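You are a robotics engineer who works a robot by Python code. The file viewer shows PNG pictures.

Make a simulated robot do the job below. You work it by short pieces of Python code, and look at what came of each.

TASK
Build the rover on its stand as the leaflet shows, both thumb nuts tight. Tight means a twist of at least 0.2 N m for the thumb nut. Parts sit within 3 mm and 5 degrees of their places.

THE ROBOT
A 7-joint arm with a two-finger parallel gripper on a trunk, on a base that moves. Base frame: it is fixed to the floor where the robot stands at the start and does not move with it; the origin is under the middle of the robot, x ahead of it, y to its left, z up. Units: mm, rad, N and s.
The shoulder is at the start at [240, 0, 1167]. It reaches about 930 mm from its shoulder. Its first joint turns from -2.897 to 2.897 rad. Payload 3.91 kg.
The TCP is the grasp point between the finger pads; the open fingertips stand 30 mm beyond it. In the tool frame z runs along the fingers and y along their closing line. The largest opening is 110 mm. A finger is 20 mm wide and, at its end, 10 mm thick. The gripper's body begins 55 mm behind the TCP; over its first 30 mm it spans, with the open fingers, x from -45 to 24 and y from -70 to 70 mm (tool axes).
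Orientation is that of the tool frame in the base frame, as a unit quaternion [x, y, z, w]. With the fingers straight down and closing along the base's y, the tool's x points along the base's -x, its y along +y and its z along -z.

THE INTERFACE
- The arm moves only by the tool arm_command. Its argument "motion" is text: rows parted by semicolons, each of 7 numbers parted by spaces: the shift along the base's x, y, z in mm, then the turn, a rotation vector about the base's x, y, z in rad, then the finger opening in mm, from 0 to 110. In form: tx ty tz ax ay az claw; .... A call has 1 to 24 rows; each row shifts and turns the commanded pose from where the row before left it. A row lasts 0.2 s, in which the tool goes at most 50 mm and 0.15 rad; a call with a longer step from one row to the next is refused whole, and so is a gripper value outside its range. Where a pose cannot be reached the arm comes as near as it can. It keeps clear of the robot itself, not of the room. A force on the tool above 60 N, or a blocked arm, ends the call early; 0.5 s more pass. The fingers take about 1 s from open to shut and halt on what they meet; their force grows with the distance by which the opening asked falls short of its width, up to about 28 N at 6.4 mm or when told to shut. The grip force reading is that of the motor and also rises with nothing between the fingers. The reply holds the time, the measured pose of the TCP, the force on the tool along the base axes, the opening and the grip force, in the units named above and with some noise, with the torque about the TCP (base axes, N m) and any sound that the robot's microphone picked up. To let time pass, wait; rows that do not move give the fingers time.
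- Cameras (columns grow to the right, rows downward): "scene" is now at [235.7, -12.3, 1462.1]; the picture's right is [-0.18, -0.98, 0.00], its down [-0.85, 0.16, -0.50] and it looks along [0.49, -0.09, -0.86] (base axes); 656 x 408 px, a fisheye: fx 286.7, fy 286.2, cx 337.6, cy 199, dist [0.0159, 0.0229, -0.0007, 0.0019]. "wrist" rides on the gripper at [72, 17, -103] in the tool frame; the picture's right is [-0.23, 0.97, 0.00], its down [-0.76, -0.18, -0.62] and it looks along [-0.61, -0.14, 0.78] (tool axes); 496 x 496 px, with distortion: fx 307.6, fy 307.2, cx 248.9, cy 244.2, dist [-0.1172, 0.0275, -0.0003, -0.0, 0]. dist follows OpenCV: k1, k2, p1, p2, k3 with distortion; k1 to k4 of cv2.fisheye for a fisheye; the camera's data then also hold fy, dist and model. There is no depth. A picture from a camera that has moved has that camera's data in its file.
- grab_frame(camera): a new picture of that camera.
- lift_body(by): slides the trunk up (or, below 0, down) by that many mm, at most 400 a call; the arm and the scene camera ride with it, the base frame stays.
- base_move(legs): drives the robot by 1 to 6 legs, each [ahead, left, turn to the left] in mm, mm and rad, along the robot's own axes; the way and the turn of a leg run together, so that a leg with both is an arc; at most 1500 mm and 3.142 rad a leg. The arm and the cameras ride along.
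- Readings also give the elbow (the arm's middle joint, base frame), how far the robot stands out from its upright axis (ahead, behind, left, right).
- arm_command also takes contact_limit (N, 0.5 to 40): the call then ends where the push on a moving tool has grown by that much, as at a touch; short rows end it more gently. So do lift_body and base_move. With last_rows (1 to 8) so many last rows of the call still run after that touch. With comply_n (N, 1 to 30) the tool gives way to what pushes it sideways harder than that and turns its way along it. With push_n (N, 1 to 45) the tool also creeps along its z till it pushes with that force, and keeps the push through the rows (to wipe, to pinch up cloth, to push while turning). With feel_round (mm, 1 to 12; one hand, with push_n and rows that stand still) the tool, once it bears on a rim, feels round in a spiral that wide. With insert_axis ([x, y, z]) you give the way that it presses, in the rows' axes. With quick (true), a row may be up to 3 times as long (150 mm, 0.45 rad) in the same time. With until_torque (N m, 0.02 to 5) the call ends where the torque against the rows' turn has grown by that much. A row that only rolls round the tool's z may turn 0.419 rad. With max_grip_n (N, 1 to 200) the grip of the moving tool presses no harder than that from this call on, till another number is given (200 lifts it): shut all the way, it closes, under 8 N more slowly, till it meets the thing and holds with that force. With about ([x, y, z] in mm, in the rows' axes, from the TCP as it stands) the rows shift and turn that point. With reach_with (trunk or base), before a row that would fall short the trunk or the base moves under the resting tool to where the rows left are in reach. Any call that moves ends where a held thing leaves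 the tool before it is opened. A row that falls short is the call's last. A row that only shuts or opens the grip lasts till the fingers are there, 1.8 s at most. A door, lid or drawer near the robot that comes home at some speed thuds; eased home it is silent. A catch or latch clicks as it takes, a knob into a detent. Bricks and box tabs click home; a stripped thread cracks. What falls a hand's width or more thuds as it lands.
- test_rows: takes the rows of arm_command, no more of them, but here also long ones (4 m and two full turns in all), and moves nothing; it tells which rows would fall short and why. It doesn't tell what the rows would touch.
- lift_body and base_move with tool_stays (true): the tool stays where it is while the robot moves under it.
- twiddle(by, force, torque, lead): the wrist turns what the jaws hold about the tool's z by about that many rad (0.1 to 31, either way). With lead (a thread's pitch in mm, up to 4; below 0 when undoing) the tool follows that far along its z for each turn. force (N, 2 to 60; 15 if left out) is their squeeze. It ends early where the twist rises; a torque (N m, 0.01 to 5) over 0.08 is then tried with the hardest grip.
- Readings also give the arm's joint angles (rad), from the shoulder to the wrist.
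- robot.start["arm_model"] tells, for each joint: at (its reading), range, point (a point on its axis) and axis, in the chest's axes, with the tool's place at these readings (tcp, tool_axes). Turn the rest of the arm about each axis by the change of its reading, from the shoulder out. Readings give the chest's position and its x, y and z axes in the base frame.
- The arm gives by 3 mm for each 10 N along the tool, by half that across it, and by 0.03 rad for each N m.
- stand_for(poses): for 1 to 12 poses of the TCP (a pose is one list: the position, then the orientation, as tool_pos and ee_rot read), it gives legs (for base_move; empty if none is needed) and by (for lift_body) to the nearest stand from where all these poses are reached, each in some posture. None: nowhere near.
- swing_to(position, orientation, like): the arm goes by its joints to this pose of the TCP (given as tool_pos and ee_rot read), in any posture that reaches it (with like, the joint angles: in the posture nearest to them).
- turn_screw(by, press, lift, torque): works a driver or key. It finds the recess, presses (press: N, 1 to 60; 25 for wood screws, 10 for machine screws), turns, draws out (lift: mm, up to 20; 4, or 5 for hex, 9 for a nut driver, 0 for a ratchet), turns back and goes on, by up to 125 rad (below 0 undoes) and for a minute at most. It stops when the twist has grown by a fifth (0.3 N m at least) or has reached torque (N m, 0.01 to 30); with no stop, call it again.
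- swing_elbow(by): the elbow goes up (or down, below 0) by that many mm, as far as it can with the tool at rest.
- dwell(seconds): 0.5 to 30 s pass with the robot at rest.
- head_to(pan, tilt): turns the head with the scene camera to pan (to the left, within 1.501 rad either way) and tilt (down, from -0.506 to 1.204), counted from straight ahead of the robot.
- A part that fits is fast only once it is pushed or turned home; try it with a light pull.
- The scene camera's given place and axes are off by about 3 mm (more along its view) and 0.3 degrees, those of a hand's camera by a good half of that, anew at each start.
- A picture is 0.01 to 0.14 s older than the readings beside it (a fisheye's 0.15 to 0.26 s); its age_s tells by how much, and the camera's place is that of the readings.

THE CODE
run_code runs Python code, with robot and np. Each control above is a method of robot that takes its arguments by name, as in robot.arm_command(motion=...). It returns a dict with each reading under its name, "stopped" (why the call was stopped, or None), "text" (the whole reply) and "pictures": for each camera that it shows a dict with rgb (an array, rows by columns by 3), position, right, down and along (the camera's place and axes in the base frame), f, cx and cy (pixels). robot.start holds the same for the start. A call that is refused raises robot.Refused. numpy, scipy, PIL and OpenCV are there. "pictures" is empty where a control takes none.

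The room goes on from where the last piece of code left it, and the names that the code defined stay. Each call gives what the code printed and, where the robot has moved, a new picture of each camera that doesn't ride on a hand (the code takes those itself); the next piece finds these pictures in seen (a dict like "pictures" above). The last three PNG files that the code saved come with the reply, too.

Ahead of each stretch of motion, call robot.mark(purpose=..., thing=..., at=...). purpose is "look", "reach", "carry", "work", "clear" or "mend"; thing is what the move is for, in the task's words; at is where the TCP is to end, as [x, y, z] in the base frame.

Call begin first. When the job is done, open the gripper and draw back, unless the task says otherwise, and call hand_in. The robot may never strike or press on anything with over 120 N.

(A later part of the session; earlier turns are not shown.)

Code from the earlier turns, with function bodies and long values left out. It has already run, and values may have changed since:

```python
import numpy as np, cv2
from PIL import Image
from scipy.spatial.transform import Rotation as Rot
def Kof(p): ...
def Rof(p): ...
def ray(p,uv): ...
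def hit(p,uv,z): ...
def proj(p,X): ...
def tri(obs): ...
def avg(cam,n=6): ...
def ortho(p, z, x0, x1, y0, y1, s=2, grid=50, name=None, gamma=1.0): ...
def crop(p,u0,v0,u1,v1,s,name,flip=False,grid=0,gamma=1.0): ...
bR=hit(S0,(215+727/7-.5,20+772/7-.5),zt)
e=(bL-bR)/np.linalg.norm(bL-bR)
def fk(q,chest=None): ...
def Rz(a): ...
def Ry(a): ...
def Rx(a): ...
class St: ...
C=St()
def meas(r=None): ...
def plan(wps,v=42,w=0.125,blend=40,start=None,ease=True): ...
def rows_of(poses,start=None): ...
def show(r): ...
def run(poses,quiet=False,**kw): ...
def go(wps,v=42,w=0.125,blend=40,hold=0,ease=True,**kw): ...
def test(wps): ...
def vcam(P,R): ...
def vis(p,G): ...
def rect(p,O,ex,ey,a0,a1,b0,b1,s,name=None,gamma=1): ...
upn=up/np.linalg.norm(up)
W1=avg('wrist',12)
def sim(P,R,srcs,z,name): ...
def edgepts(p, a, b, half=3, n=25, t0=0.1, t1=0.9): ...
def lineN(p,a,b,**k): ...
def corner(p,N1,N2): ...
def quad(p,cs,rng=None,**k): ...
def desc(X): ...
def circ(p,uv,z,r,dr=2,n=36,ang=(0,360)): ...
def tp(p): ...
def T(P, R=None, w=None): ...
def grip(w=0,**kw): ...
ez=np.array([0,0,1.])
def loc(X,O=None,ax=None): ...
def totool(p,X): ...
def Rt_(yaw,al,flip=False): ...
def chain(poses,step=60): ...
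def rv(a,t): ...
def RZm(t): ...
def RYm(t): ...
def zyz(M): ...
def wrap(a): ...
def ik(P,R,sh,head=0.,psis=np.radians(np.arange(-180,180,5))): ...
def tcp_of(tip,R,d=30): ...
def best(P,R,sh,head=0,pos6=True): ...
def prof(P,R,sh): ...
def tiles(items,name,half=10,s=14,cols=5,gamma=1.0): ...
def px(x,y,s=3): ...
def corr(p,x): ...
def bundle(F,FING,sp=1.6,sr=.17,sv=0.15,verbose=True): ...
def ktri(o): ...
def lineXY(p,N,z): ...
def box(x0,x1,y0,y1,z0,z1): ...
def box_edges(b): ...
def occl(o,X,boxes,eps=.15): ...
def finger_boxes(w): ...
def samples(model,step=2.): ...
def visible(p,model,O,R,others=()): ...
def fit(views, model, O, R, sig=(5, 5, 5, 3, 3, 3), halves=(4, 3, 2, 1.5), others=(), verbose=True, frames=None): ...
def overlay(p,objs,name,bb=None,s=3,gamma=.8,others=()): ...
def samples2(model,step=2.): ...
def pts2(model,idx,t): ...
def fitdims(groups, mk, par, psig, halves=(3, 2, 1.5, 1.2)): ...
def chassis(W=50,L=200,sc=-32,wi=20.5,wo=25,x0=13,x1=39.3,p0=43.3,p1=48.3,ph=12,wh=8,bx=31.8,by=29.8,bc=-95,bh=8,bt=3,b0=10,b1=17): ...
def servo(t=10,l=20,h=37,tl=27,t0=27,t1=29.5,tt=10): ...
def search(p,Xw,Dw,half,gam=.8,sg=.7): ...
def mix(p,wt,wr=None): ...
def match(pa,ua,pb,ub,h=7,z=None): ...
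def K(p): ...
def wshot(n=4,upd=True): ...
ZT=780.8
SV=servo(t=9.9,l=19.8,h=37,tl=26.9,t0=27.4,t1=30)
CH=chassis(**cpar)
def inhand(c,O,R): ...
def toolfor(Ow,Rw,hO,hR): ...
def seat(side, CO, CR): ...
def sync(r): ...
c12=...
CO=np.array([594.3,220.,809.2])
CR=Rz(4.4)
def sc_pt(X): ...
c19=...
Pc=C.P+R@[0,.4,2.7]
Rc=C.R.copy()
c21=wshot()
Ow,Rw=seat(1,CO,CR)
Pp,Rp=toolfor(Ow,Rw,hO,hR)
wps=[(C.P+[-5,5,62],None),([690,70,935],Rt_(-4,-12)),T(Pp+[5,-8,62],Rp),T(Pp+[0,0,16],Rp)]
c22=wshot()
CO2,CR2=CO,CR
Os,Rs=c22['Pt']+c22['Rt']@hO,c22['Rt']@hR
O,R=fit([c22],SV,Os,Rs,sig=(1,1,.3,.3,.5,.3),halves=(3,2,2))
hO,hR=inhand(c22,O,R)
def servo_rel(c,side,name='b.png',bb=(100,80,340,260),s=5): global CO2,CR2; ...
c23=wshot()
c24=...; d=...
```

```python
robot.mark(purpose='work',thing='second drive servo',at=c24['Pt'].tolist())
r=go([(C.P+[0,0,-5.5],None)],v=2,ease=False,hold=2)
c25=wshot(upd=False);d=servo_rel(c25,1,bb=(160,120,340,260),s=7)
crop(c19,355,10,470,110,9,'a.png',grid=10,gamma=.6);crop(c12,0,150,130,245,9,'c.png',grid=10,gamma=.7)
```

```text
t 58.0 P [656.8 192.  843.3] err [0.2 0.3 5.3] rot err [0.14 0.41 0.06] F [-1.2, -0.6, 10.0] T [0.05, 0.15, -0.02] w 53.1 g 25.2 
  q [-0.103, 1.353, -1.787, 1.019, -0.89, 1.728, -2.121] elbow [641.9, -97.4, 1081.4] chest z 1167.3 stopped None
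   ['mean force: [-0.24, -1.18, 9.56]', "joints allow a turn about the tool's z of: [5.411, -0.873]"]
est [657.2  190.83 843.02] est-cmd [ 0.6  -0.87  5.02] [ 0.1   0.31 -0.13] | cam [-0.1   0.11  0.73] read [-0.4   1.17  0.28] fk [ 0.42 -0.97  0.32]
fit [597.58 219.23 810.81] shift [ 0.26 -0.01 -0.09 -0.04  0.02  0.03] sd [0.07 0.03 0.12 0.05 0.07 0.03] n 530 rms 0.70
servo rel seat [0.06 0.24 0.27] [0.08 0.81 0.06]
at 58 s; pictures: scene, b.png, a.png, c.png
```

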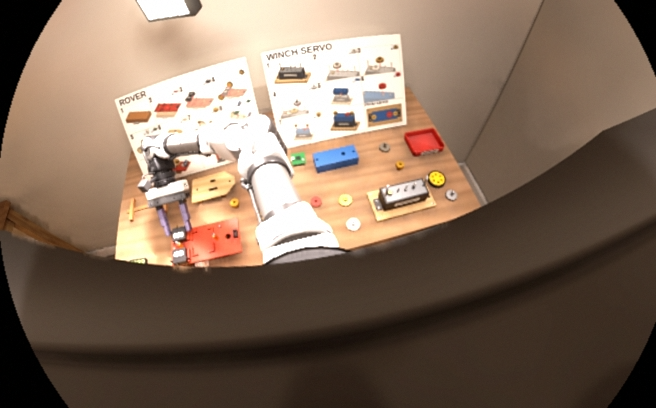

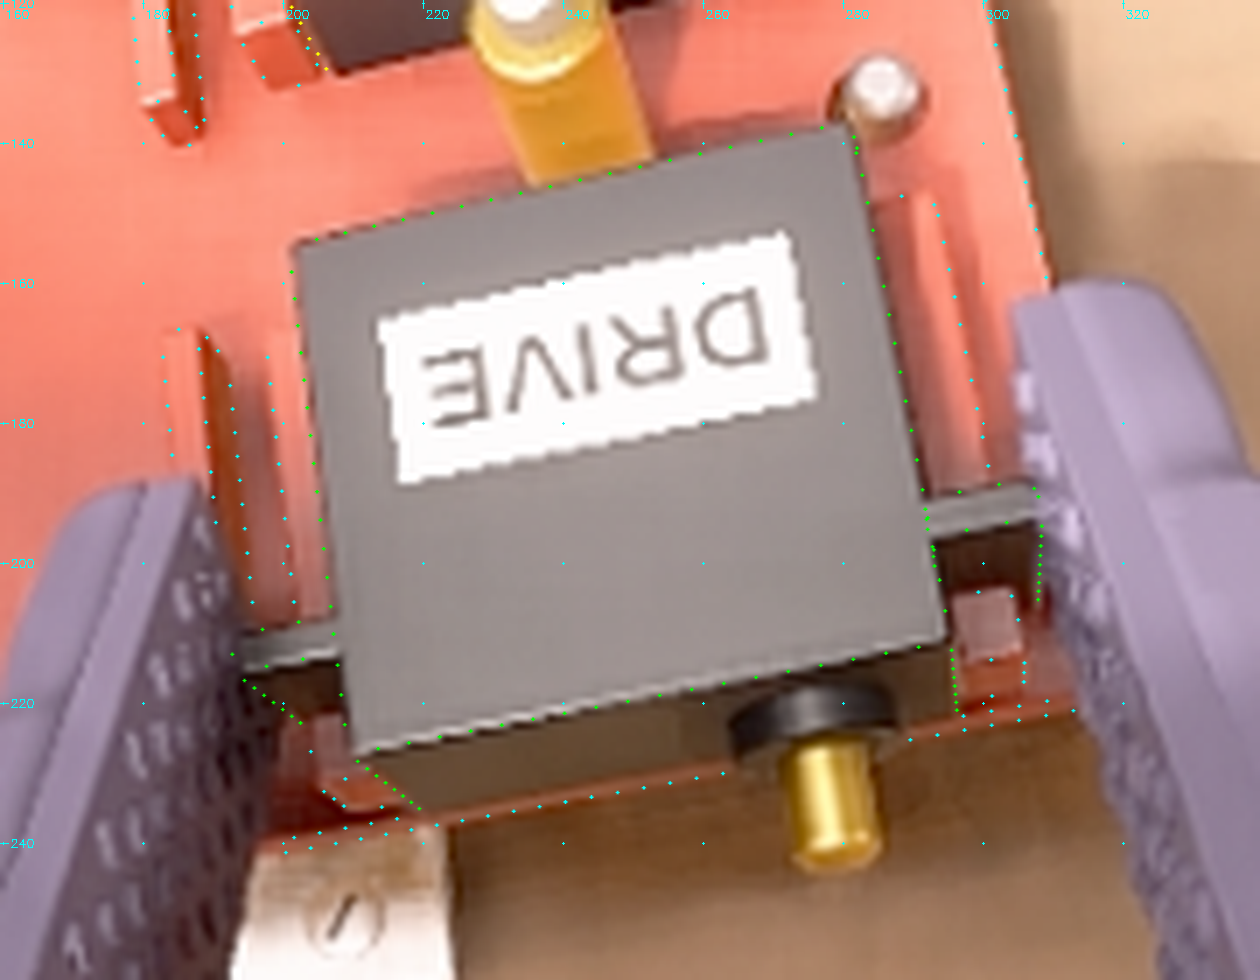

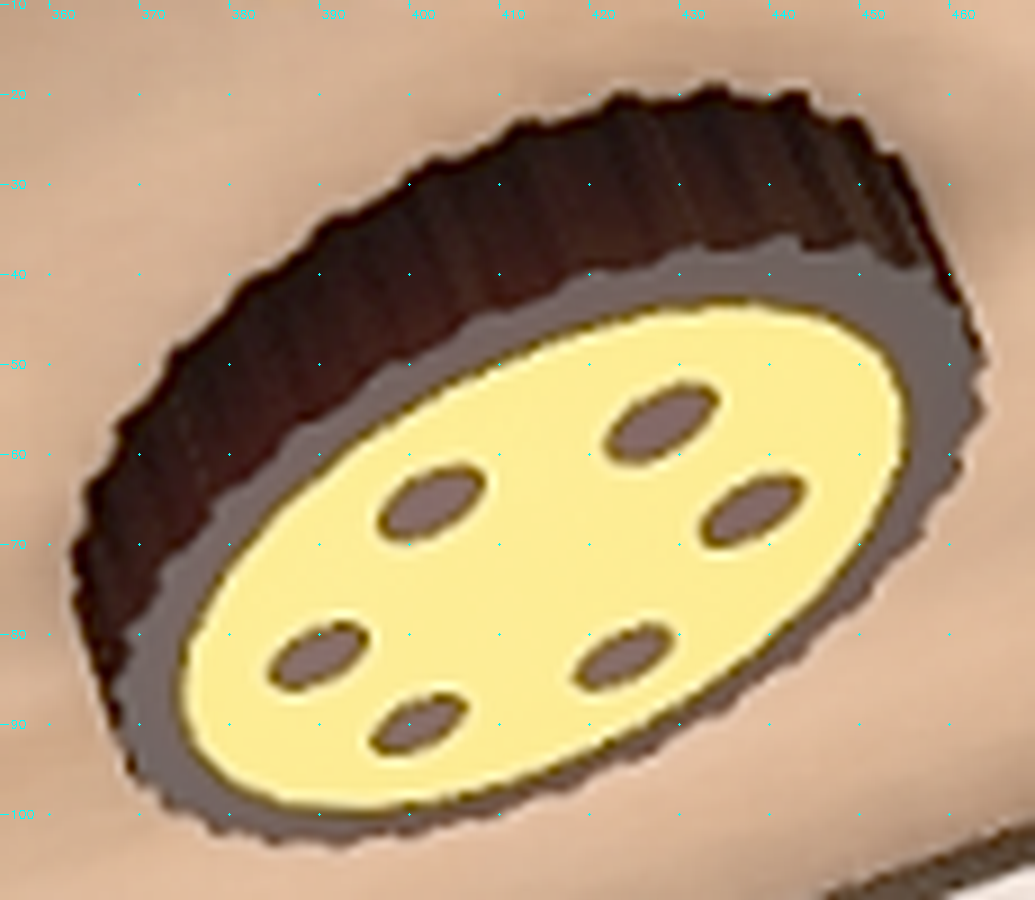

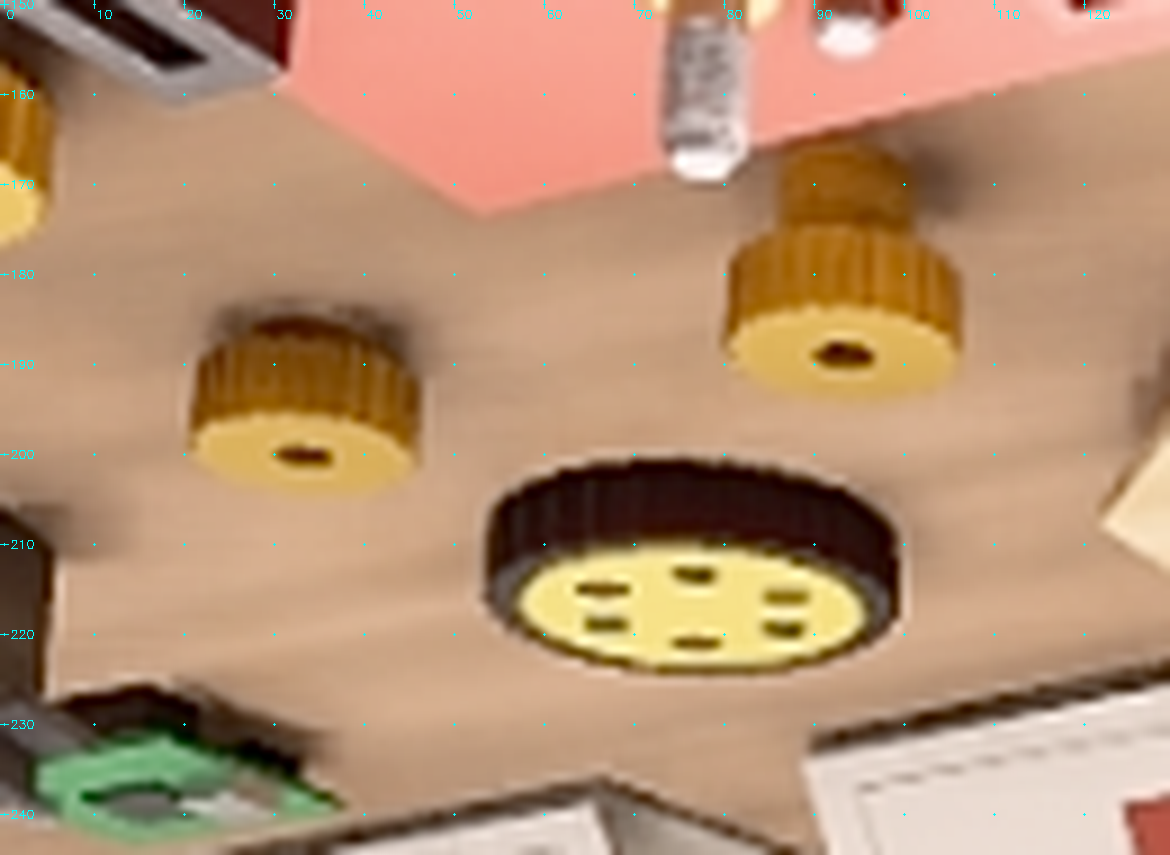

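```python
h19=np.array([(402.5,65.4),(428.0,56.5),(438.1,66.3),(423.8,82.5),(401.0,90.0),(389.9,82.4)])
h12=(np.array([(603,589),(695,574),(785,597),(783,629),(696,642),(605,624)])+.5)/9-.5+[0,150]
for z in (793,796,799,802):
    a=hit(c19,h19,z);b=hit(c12,h12,z);print(z,a.mean(0),np.linalg.norm(a-a.mean(0),axis=1).mean(),b.mean(0),np.linalg.norm(b-b.mean(0),axis=1).mean(),circ(c19,a.mean(0),z,21,dr=2),circ(c19,a.mean(0),z,26,dr=1.5,ang=(-60,120)))
def cyl(p,c,ax,r,hs,name=None,im=None,bb=None,s=8):
    ax=np.array(ax,float);u=np.cross(ax,[.3,.5,.81]);u/=np.linalg.norm(u);v=np.cross(ax,u);a=np.linspace(0,2*np.pi,60)[:,None]
    return [proj(p,np.array(c)+ax*h+rr*(u*np.cos(a)+v*np.sin(a))) for h,rr in zip(hs,np.broadcast_to(r,len(hs)))]
def draw(p,curves,bb,s,name,gamma=.7):
    crop(p,*bb,s,name,gamma=gamma,grid=20);im=np.array(Image.open(name))
    for P_,col in zip(curves,[(0,255,0),(0,255,255),(255,0,255),(255,255,0)]*5):
        for u in np.reshape(P_,(-1,2)):
            if abs(u).max()<2000: cv2.circle(im,(int(((u[0]-bb[0]+.5)*s-.5)*16),int(((u[1]-bb[1]+.5)*s-.5)*16)),20,col,-1,cv2.LINE_AA,4)
    Image.fromarray(im).save(name)
wc=hit(c19,h19,797).mean(0)
draw(c19,cyl(c19,wc,ez,26,[0,-12]),(355,10,470,110),9,'a.png');draw(c12,cyl(c12,wc,ez,26,[0,-12]),(40,190,110,235),12,'c.png')
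rect(W1,bR,-e,upn,-180,-40,-5,85,11,'leafB.png',gamma=1.0);
```

```text
793 [793.98 -37.51 793.  ] 13.869885234476888 [794.65 -37.63 793.  ] 13.84940462712549 (array([794.04, -37.54, 793.  ]), np.float64(45.52)) (array([793.66, -37.62, 793.  ]), np.float64(55.04))
796 [789.42 -38.5  796.  ] 13.521430300987978 [788.02 -33.39 796.  ] 13.588789252815856 (array([789.47, -38.54, 796.  ]), np.float64(44.38)) (array([789.13, -38.65, 796.  ]), np.float64(53.69))
799 [784.85 -39.5  799.  ] 13.17297536749905 [781.39 -29.16 799.  ] 13.328173878506151 (array([784.91, -39.53, 799.  ]), np.float64(43.24)) (array([784.57, -39.65, 799.  ]), np.float64(52.31))
802 [780.29 -40.49 802.  ] 12.824520434010156 [774.75 -24.92 802.  ] 13.067558504196468 (array([780.34, -40.53, 802.  ]), np.float64(42.1)) (array([779.98, -40.6 , 802.  ]), np.float64(50.88))
at 58 s; pictures: a.png, c.png, leafB.png
```

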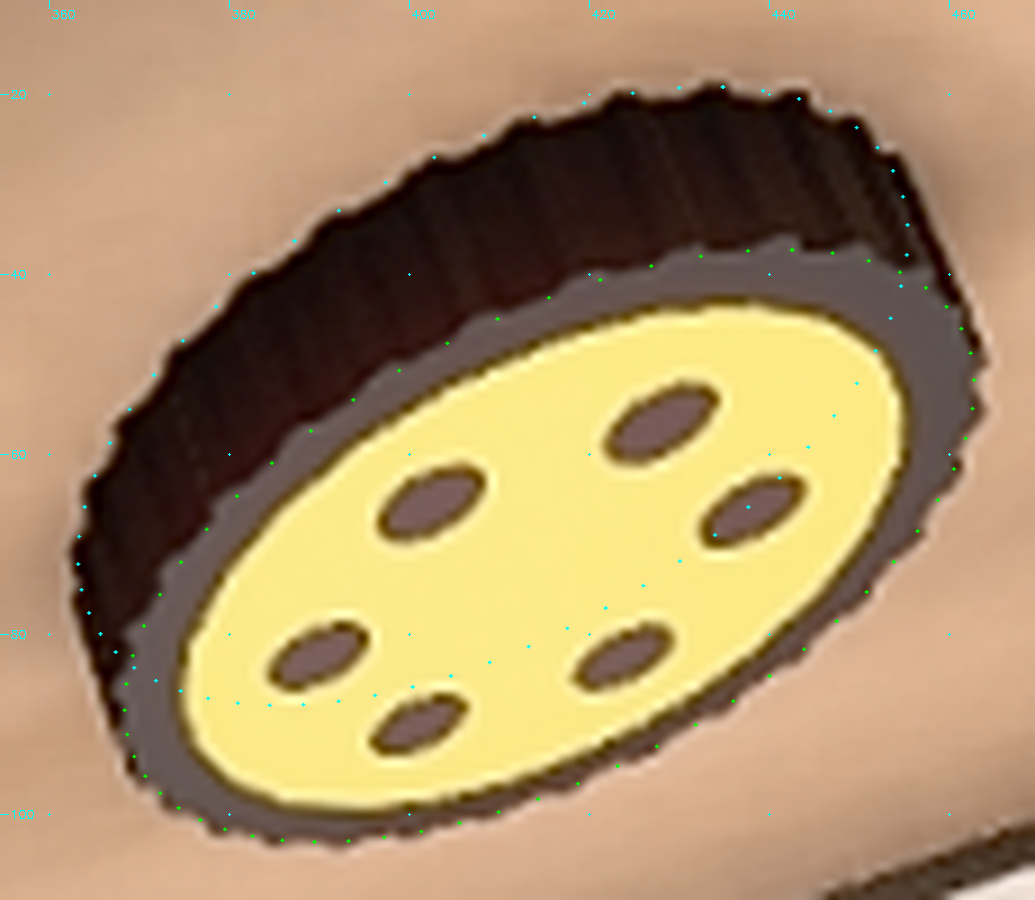

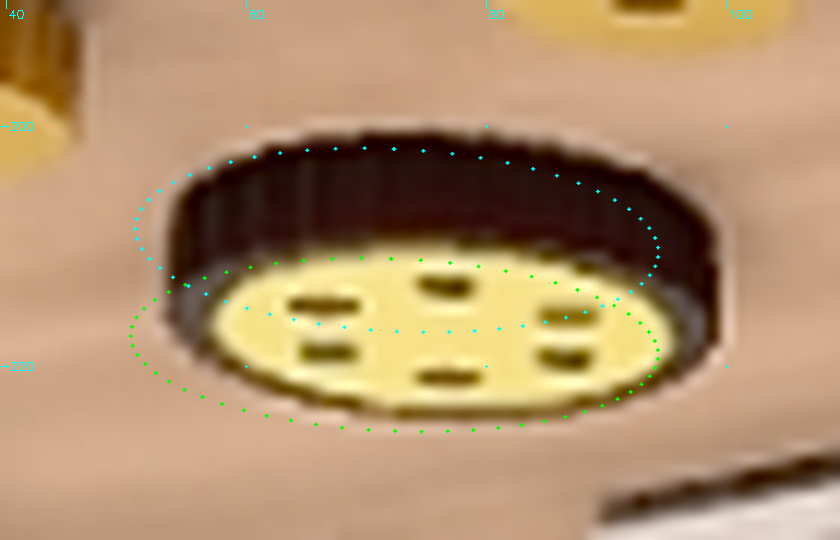

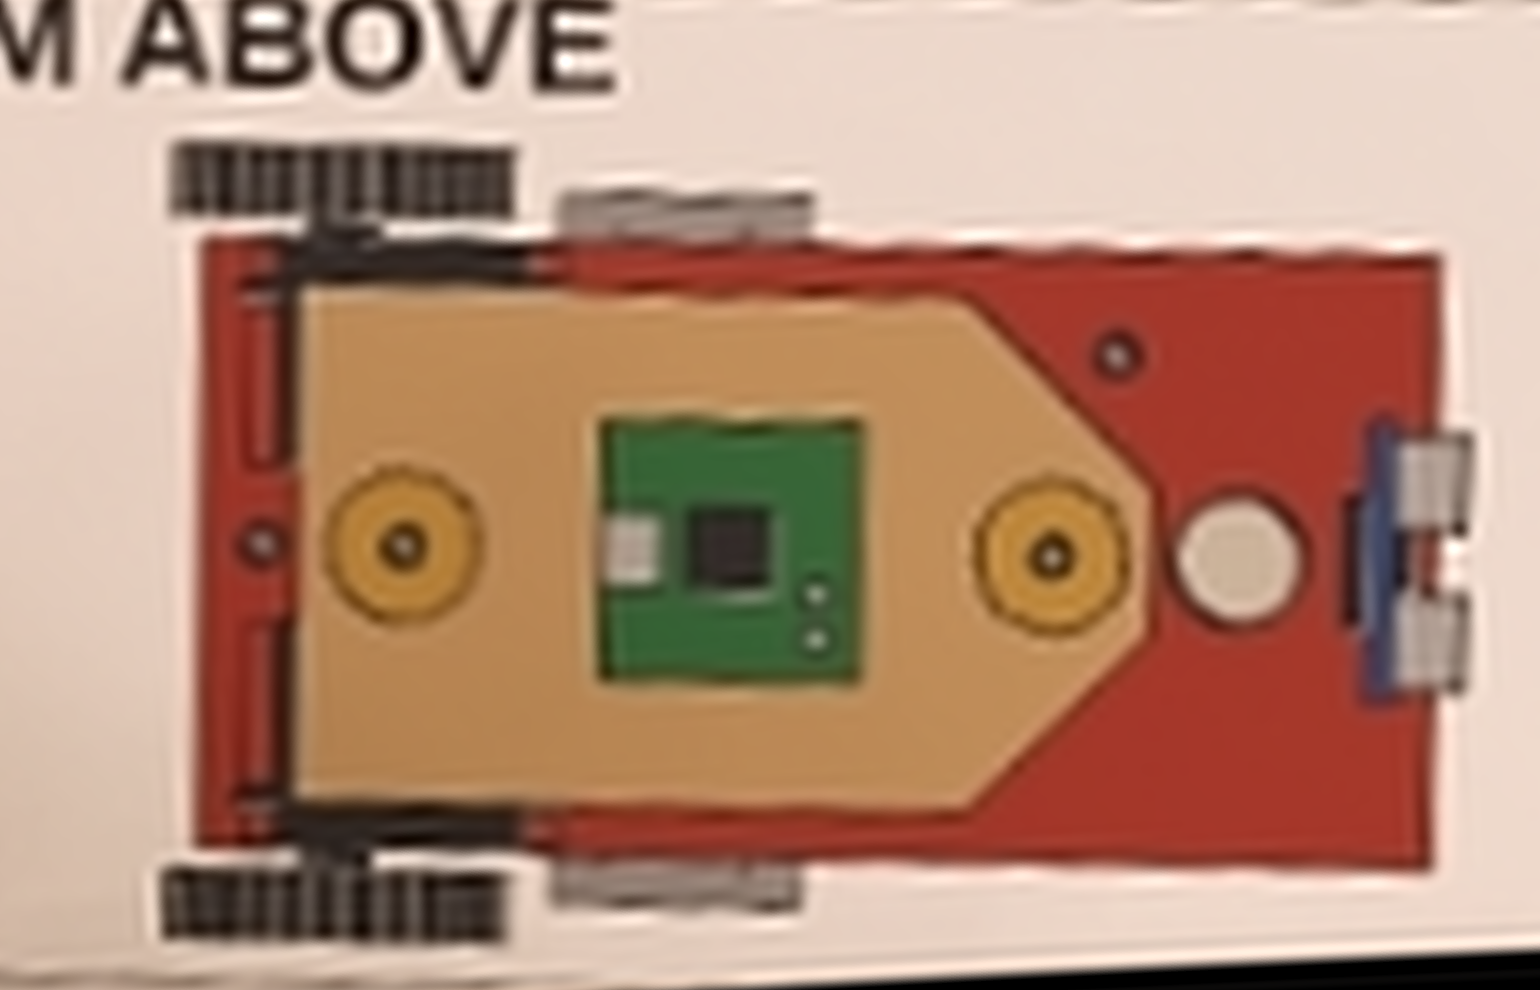

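```python
CO=np.array([597.0,219.3,810.9]);CR=Rz(4.15);SVF=(c24['Pt']+c24['Rt']@hO,c24['Rt']@hR);CF=(CO2.copy(),CR2.copy())
wc=np.array([794.2,-37.5,ZT]);Rw1=Rt_(0,40);gw=tcp_of(wc+[6.7,0,8.6],Rw1,29.3);print(gw)
P0=C.P+[0,0,5.3];hov=gw+[-10,0,45]
wps=[(P0+[12,0,55],None,66),([725,80,925],Rt_(2,-5),70),(hov,Rw1,72)]
test(wps+[(gw,Rw1)])
robot.mark(purpose='clear',thing='second drive servo',at=wps[0][0].tolist())
r=run([(P0,C.R.copy(),44.),(P0,C.R.copy(),64.),(P0,C.R.copy(),64.)])
if r['width']>60:
    robot.mark(purpose='reach',thing='first wheel',at=gw.tolist())
    r=go(wps,blend=35,hold=1)
    c26=wshot()
    draw(c26,cyl(c26,wc,ez,[27.7,27.7,22.8],[0,12,12.2]),(0,0,496,330),3,'a.png')
```

```text
[782.07 -37.5  811.85]
every row is in reach
t 58.9 P [655.  190.6 845.1] err [-1.6 -1.1  1.8] rot err [-0.42  0.34 -0.06] F [-0.2, 0.6, 0.5] T [0.04, 0.01, -0.03] w 63.9 g 0.1 
  q [-0.099, 1.354, -1.789, 1.033, -0.89, 1.728, -2.107] elbow [644.9, -97.2, 1080.7] chest z 1167.0 stopped None
   ['mean force: [-0.08, 0.08, 0.2]', "joints allow a turn about the tool's z of: [5.411, -0.873]"]
t 62.8 P [772.8 -38.4 856.7] err [ 0.73 -0.9  -0.15] rot err [ 0.19  0.23 -0.18] F [-0.5, 0.3, -0.1] T [0.01, -0.01, -0.01] w 72.0 g 0.0 
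  q [0.576, 1.766, -2.143, 2.182, -2.52, 1.155, -1.152] elbow [617.2, -338.3, 1218.6] chest z 1165.7 stopped None
   ["joints allow a turn about the tool's z of: [4.887, -2.269]"]
est [771.9  -39.04 856.81] est-cmd [-0.17 -1.54 -0.03] [ 0.15  0.26 -0.31] | cam [ 0.38  1.43 -0.83] read [ 0.9   0.64 -0.11] fk [-0.83 -1.58  0.59]
at 63 s; pictures: scene, a.png
```

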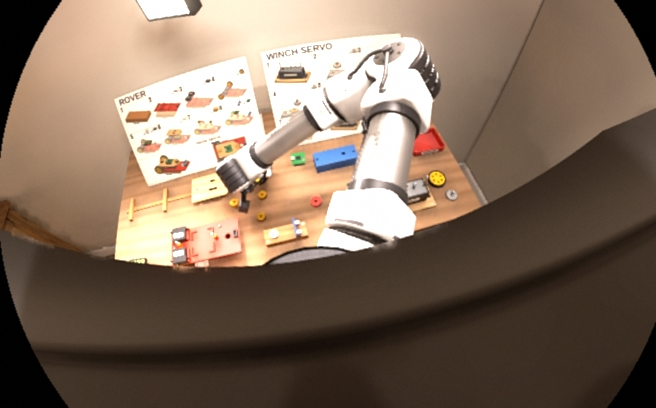

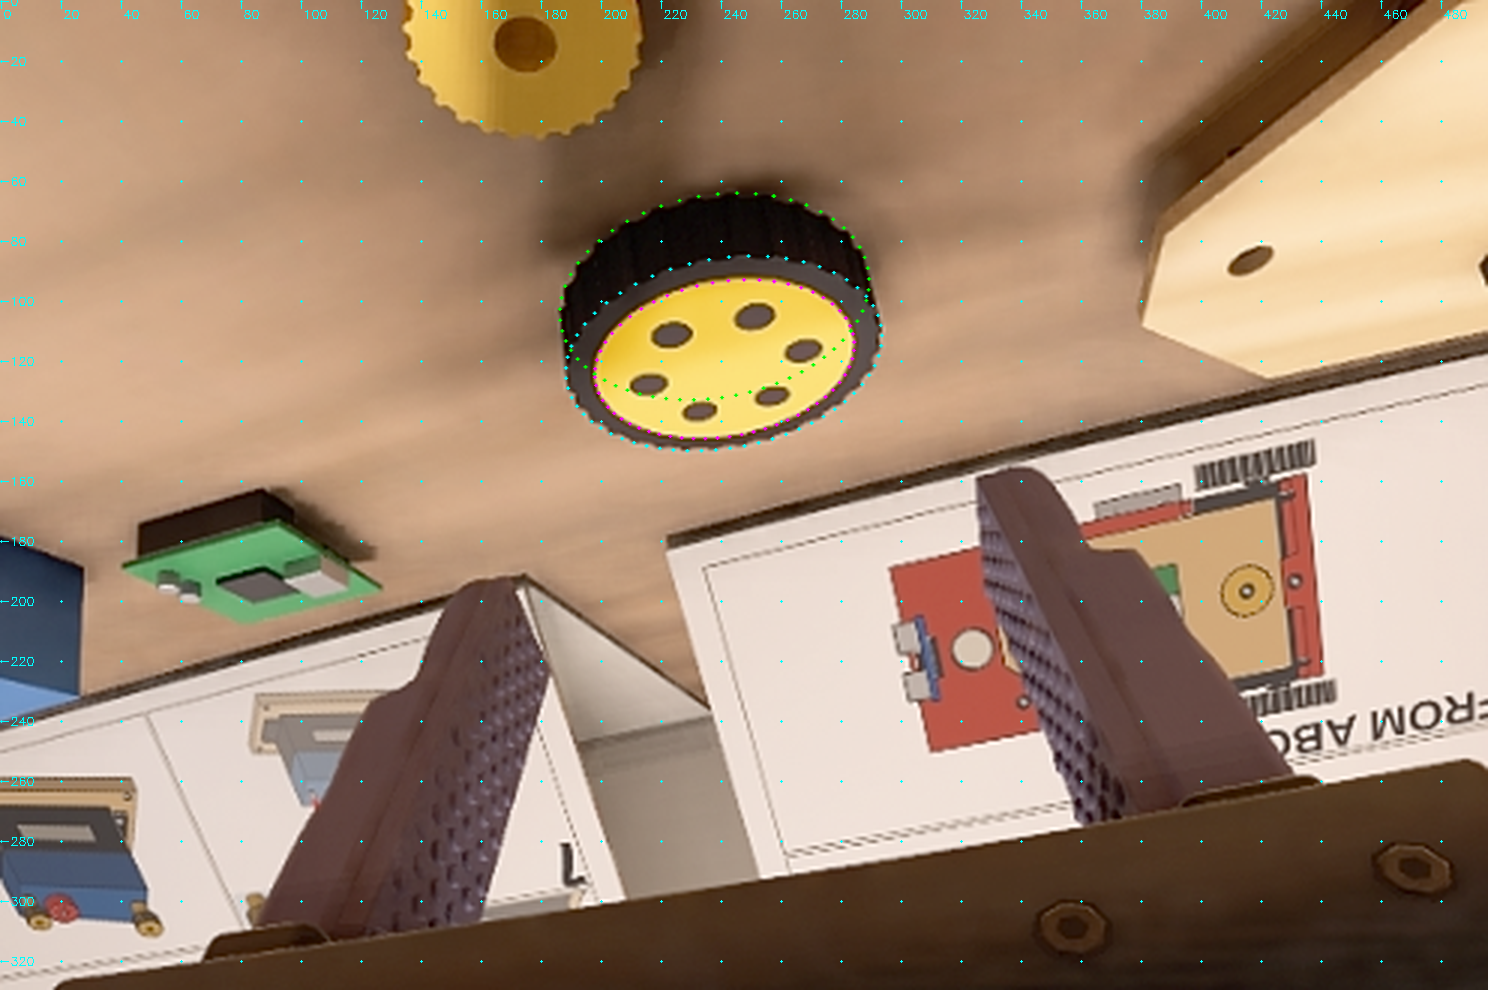

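```python
def wheel(ry=22.8,rh=13.85,r0=3.2,zt=12.2):
    cs=[((0,0,zt),(0,0,1),ry)]+[((rh*np.cos(a),rh*np.sin(a),zt),(0,0,1),r0) for a in np.radians(np.arange(0,360,60))]
    return dict(boxes=[],circles=cs)
WH=wheel()
a=hit(c26,[px(671,334),px(755,316),px(803,350),px(771,396),px(700,411),px(648,384)],ZT+12.2);d=a-a.mean(0);ph=np.degrees(np.angle(np.mean((d[:,0]+1j*d[:,1])**6)))/6;print(a.mean(0),np.linalg.norm(d,axis=1),ph)
WO,WR=fit([c26],WH,a.mean(0)-[0,0,12.2],Rz(ph),sig=(2,2,2,.01,.01,2),halves=(3,2,2))
for c in (c19,c26): 
    print(circ(c,WO+[0,0,12.2],WO[2]+12.2,22.8,dr=1.5))
gw=tcp_of([WO[0]+6.7,WO[1],ZT+8.6],Rw1,29.3)
r=go([T(gw+[0,0,2.5],Rw1,67)],v=20,hold=1)
c27=wshot()
O,R=fit([c27],WH,WO,WR,sig=(2,2,2,.01,.01,1),halves=(4,3,2,2))
print('tip rel wheel',c27['Pt']+c27['Rt'][:,2]*29.3-O)
draw(c27,cyl(c27,O,ez,[27.7,27.7,22.8],[0,12,12.2]),(130,100,380,280),5,'a.png')
```

```text
[793.68 -37.45 793.  ] [13.98 13.9  13.87 13.84 13.87 13.89] 27.956685453683047
fit [794.22 -37.54 780.53] shift [ 0.54 -0.09 -0.27 -0.   -0.    0.1 ] sd [0.21 0.04 0.15 0.01 0.01 0.25] n 171 rms 0.30
(array([794.45, -37.45, 792.73]), np.float64(45.63))
(array([794.23, -37.58, 792.73]), np.float64(45.51))
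t 64.5 P [780.3 -35.1 813.8] err [-1.95  0.9  -0.58] rot err [ 0.08  0.02 -0.09] F [0.6, 0.2, 0.3] T [0.0, 0.02, 0.02] w 66.8 g 0.1 
  q [0.538, 1.676, -2.215, 2.096, -2.618, 1.14, -1.133] elbow [624.7, -326.3, 1181.1] chest z 1165.7 stopped None
   ["joints allow a turn about the tool's z of: [4.887, -2.269]"]
est [780.29 -36.97 813.52] est-cmd [-1.96 -0.98 -0.86] [ 0.06  0.04 -0.26] | cam [ 0.59  0.58 -0.74] read [0.01 1.87 0.28] fk [-0.74 -1.72  0.13]
fit [794.05 -37.34 780.46] shift [-0.17  0.2  -0.07 -0.   -0.   -0.01] sd [0.22 0.04 0.09 0.01 0.01 0.25] n 171 rms 0.26
tip rel wheel [ 5.16  0.34 10.69]
at 65 s; pictures: scene, a.png
```

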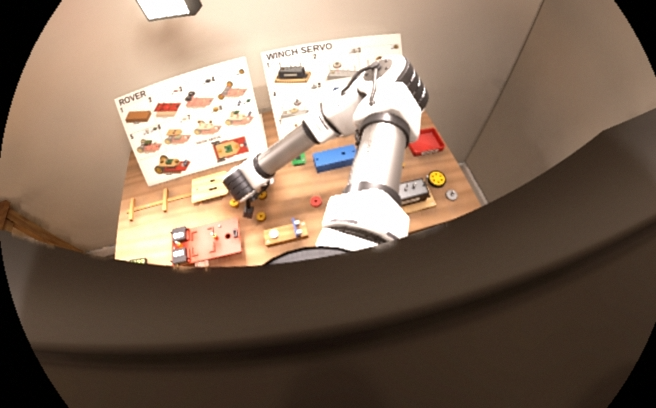

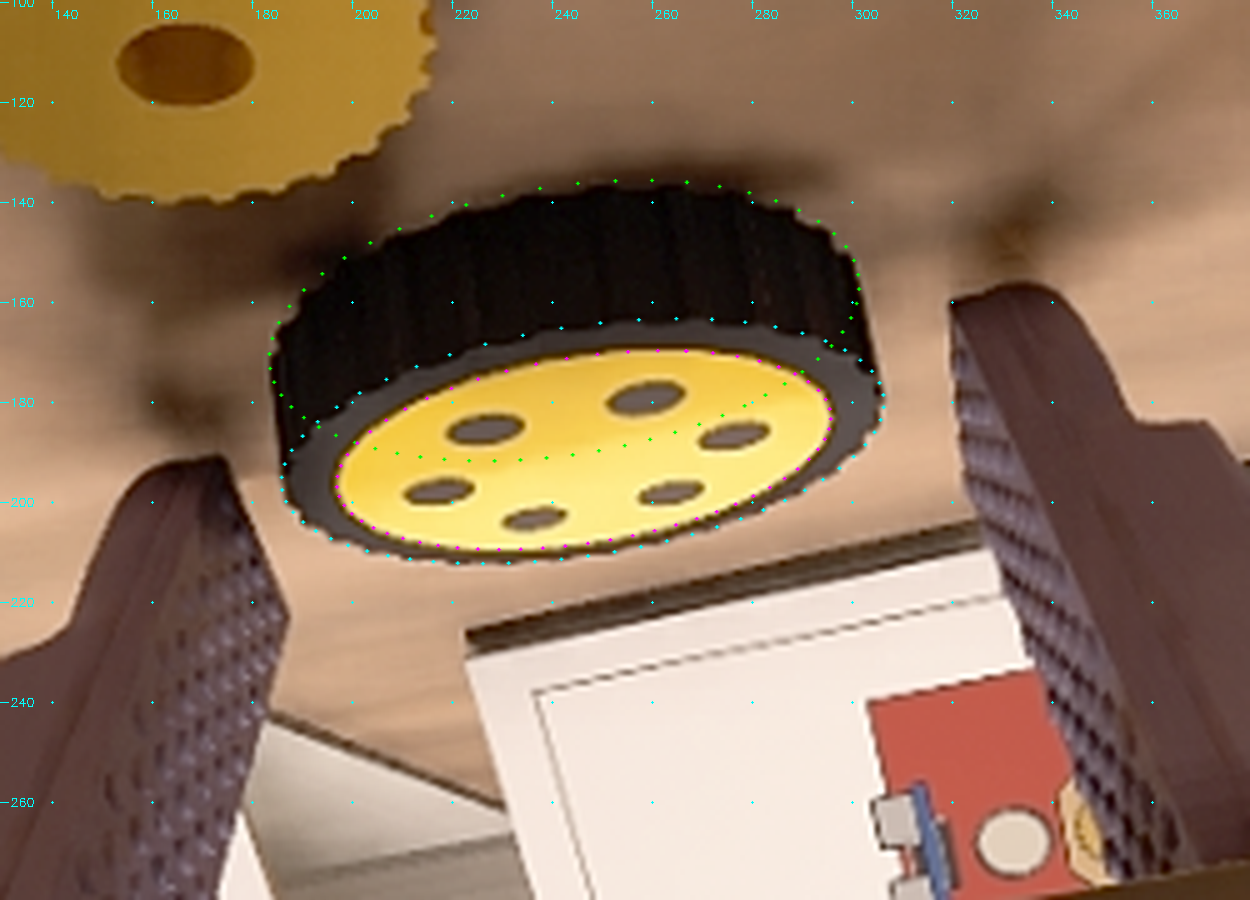

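```python
Pc=C.P+[1.5,-.3,-2.1];Rc=C.R.copy()
r=run([(Pc,Rc,64.),(Pc,Rc,62.),(Pc,Rc,44.),(Pc,Rc,44.),(Pc,Rc,44.)])
c28=wshot()
O,R=fit([c28],WH,O,R,sig=(2,2,2,.3,.3,2),halves=(4,3,2,2))
print('tip rel wheel',c28['Pt']+c28['Rt'][:,2]*29.3-O)
draw(c28,cyl(c28,O,R[:,2],[27.7,27.7,22.8],[0,12,12.2]),(130,100,380,280),5,'a.png')
hO,hR=inhand(c28,O,R)
def wheel_tool(side,Os,Rs,gap,hO,hR,al):
    # tool pose that puts the held wheel on the servo's shaft axis, its inner face 'gap' from the boss
    ax=Rs[:,2];R0=Rt_(4.2,al);n=R0@hR[:,2];v=np.cross(n,ax);Rt=Rot.from_rotvec(v/np.linalg.norm(v)*np.arcsin(np.linalg.norm(v))).as_matrix()@R0
    return Os+Rs@[0,10,40+gap]-Rt@hO,Rt
Os,Rs=seat(1,*CF);print(Os,SVF[0])
Pp,Rp=wheel_tool(1,Os,Rs,0,hO,hR,-50);print(Pp,Rp[:,2])
axF=Rs[:,2]
wps=[(C.P+[-5,5,60],None),([745,90,915],Rt_(2,-12)),T(Pp+axF*30+[0,0,35],Rp),T(Pp+axF*20,Rp)]
test(wps+[T(Pp,Rp)])
```

```text
t 65.9 P [782.5 -35.9 812.5] err [-1.25  0.4   0.22] rot err [ 0.08 -0.09 -0.09] F [1.4, -0.4, 1.7] T [0.01, -0.06, 0.01] w 54.7 g 28.0 
  q [0.538, 1.674, -2.217, 2.089, -2.62, 1.134, -1.134] elbow [622.6, -326.1, 1183.7] chest z 1165.8 stopped None
   ['mean force: [0.03, 0.11, 1.88]', "joints allow a turn about the tool's z of: [4.887, -2.269]"]
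est [782.17 -37.34 812.35] est-cmd [-1.58 -1.04  0.07] [ 0.09 -0.01 -0.27] | cam [ 0.23  1.34 -0.15] read [0.33 1.44 0.15] fk [-0.65 -1.93  0.01]
fit [794.25 -37.13 780.41] shift [ 0.2   0.21 -0.04 -0.03 -0.13  0.08] sd [0.27 0.05 0.1  0.1  0.1  0.27] n 171 rms 0.25
tip rel wheel [ 6.86 -0.22  9.57]
[612.54 187.56 820.59] [612.16 187.6  820.9 ]
[683.64 202.43 832.49] [-0.76 -0.05 -0.64]
every row is in reach
at 66 s; pictures: scene, a.png
```

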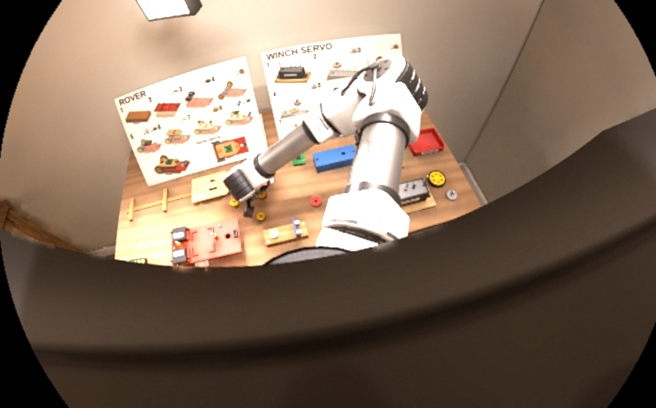

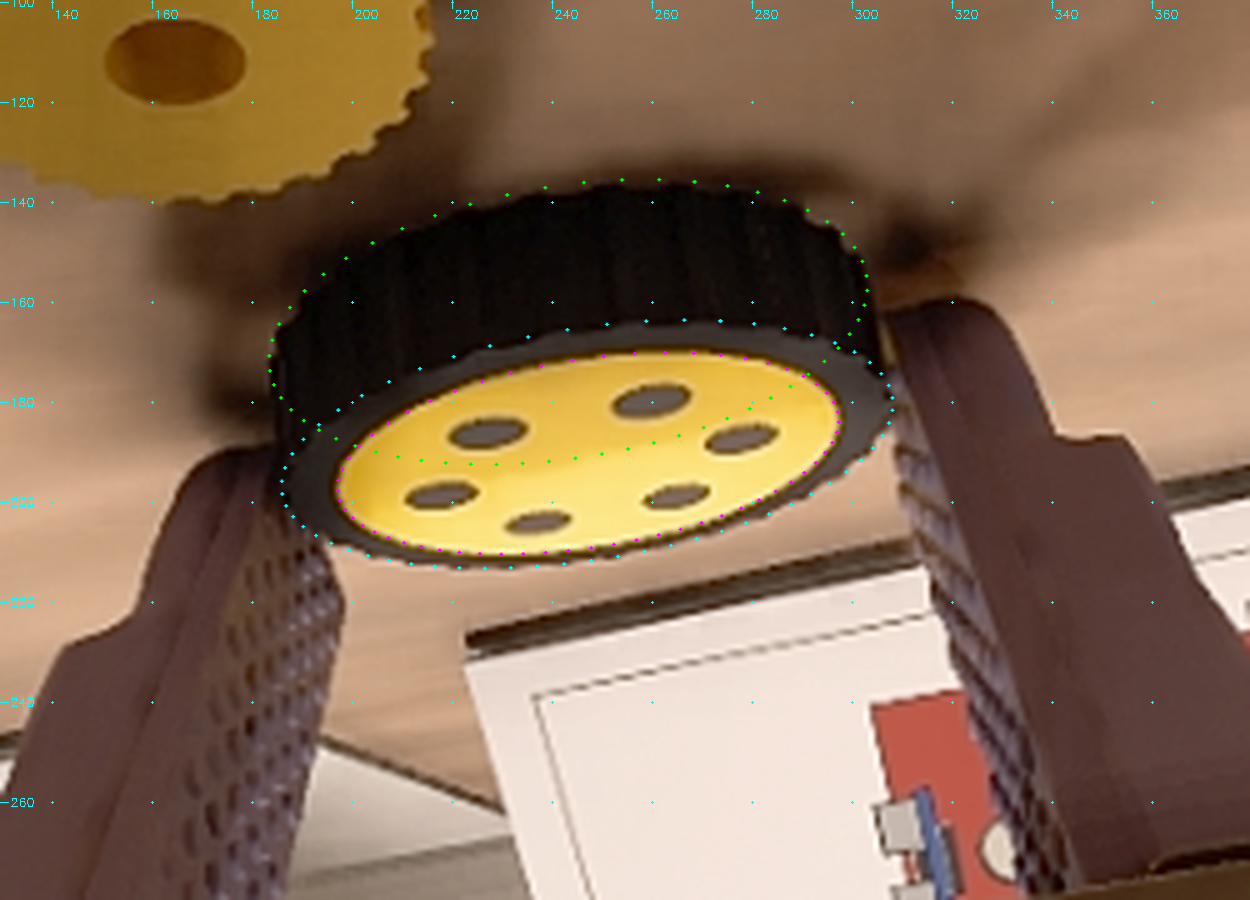

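```python
robot.mark(purpose='carry',thing='first wheel',at=Pp.tolist())
r=go(wps,blend=30,hold=2)
c29=wshot()
def wheel_hide(): return dict(boxes=[box(-a,a,-b,b,0,12) for a,b in [(27,8),(24,14),(19.8,19.8),(14,24),(8,27)]])
WB=wheel_hide()
def wheel_rel(c,side,refit=True,bb=(100,20,380,260),s=4,name='b.png'):
    global CO2,CR2,hO,hR,SVs
    Ow,Rw=c['Pt']+c['Rt']@hO,c['Rt']@hR
    if refit:
        Ow,Rw=fit([c],WH,Ow,Rw,sig=(1,1,1,2,2,2),halves=(3,2,2));hO,hR=inhand(c,Ow,Rw)
    oth=[(WB,Ow,Rw)]+WHEELS
    CO2,CR2=fit([c],CH,CO2,CR2,sig=(2,2,2,.2,.2,.3),halves=(4,3,2,2),others=oth+[(SV,*seat(-1,CO2,CR2)),(SV,*seat(1,CO2,CR2))])
    Os,Rs=fit([c],SV,*seat(side,CO2,CR2),sig=(.7,.5,.2,.2,.2,.7),halves=(3,2,2),others=oth+[(CH,CO2,CR2)]);SVs=(Os,Rs)
    d=(Ow-(Os+Rs@[0,10,40]))@CR2;print('wheel rel boss',d,'axis',Rw[:,2]@CR2)
    overlay(c,[(WH,Ow,Rw),(CH,CO2,CR2),(SV,Os,Rs),(SV,*seat(-side,CO2,CR2))],name,bb=bb,s=s,gamma=.7,others=oth[1:]);return d
WHEELS=[];CO2,CR2=CF
d=wheel_rel(c29,1)
```

```text
t 69.8 P [704.5 205.3 833. ] err [-0.67  0.41  0.62] rot err [-0.24  0.1   0.09] F [1.0, -0.2, -0.3] T [0.0, -0.01, 0.0] w 54.7 g 28.4 
  q [-0.304, 1.335, -1.792, 0.583, -0.888, 1.871, -2.318] elbow [622.8, -28.5, 1076.9] chest z 1165.7 stopped None
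   ['mean force: [-0.64, 0.07, -0.23]', "joints allow a turn about the tool's z of: [5.411, -0.698]"]
est [704.71 203.59 832.52] est-cmd [-0.46 -1.3   0.14] [-0.19  0.13 -0.11] | cam [0.74 0.15 0.29] read [-0.21  1.71  0.48] fk [-0.41 -1.41 -0.45]
fit [672.78 201.38 820.62] shift [ 0.01  0.   -0.06 -0.19 -0.03  0.1 ] sd [0.1  0.06 0.27 0.27 0.11 0.11] n 171 rms 0.26
fit [597.13 219.25 810.64] shift [-0.46  0.02 -0.18 -0.09 -0.13  0.16] sd [0.09 0.03 0.13 0.06 0.05 0.04] n 574 rms 0.54
fit [611.3  187.25 820.48] shift [-0.84 -0.4  -0.01  0.09  0.55 -0.04] sd [0.13 0.09 0.13 0.17 0.14 0.16] n 139 rms 0.75
wheel rel boss [22.35 -0.4   0.45] axis [ 1.  0. -0.]
at 70 s; pictures: scene, b.png
```

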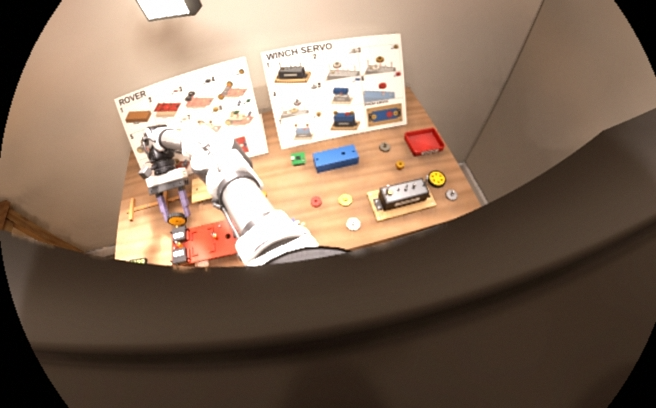

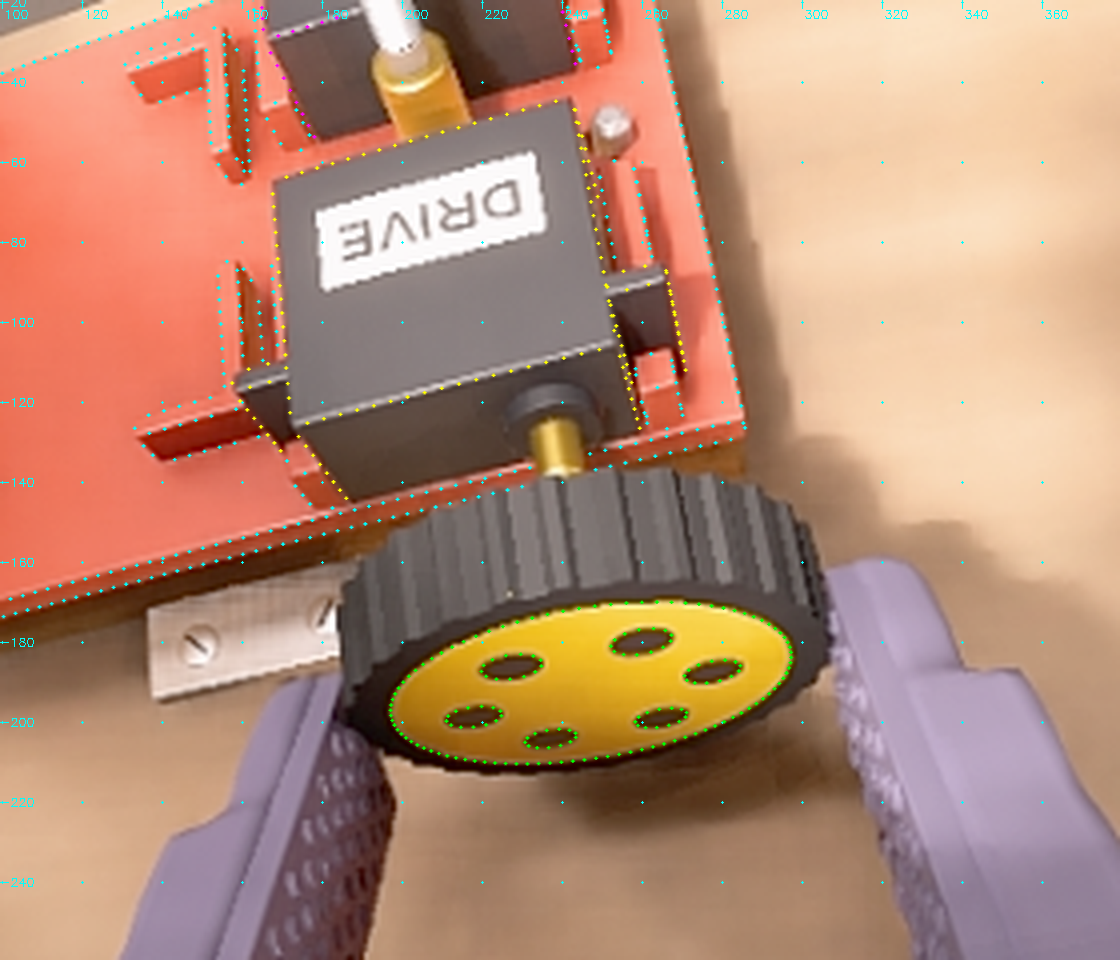

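```python
r=go([(C.P+CR2@[-12,.4,-.45],None)],v=6,ease=False,hold=2)
c30=wshot();d=wheel_rel(c30,1,refit=False)
if max(abs(d[1]),abs(d[2]))<1.0:
    robot.mark(purpose='work',thing='first wheel',at=(c30['Pt']-CR2@d).tolist())
    r=go([(C.P+CR2@[-1,-d[1]*.7,-d[2]*.7],None),(C.P+CR2@[-d[0]-2,-d[1]*.7,-d[2]*.7],None)],v=2,blend=0,ease=False,contact_limit=6)
    c31=wshot(upd=False);d=wheel_rel(c31,1)
```

```text
t 70.9 P [692.2 205.7 834.2] err [-0.97  1.3   2.27] rot err [-0.24  0.1   0.09] F [-0.4, 0.0, 0.0] T [-0.01, 0.01, 0.04] w 54.7 g 27.7 
  q [-0.248, 1.342, -1.791, 0.712, -0.887, 1.824, -2.253] elbow [628.8, -46.2, 1077.2] chest z 1165.7 stopped None
   ['mean force: [-0.43, -0.02, 0.04]', "joints allow a turn about the tool's z of: [5.411, -0.698]"]
est [692.49 204.02 833.32] est-cmd [-0.69 -0.38  1.39] [-0.23  0.05 -0.16] | cam [ 0.11  1.07 -0.46] read [-0.29  1.68  0.88] fk [-0.02 -1.79 -0.  ]
fit [597.45 219.72 810.59] shift [ 0.32  0.46 -0.04  0.02 -0.05  0.  ] sd [0.08 0.03 0.11 0.05 0.05 0.04] n 602 rms 0.52
fit [611.63 187.6  820.33] shift [-0.82 -0.5  -0.13  0.03  0.59  0.03] sd [0.12 0.09 0.13 0.17 0.15 0.16] n 130 rms 0.72
wheel rel boss [9.86 0.57 1.35] axis [ 1.  0. -0.]
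at 71 s; pictures: scene, b.png
```

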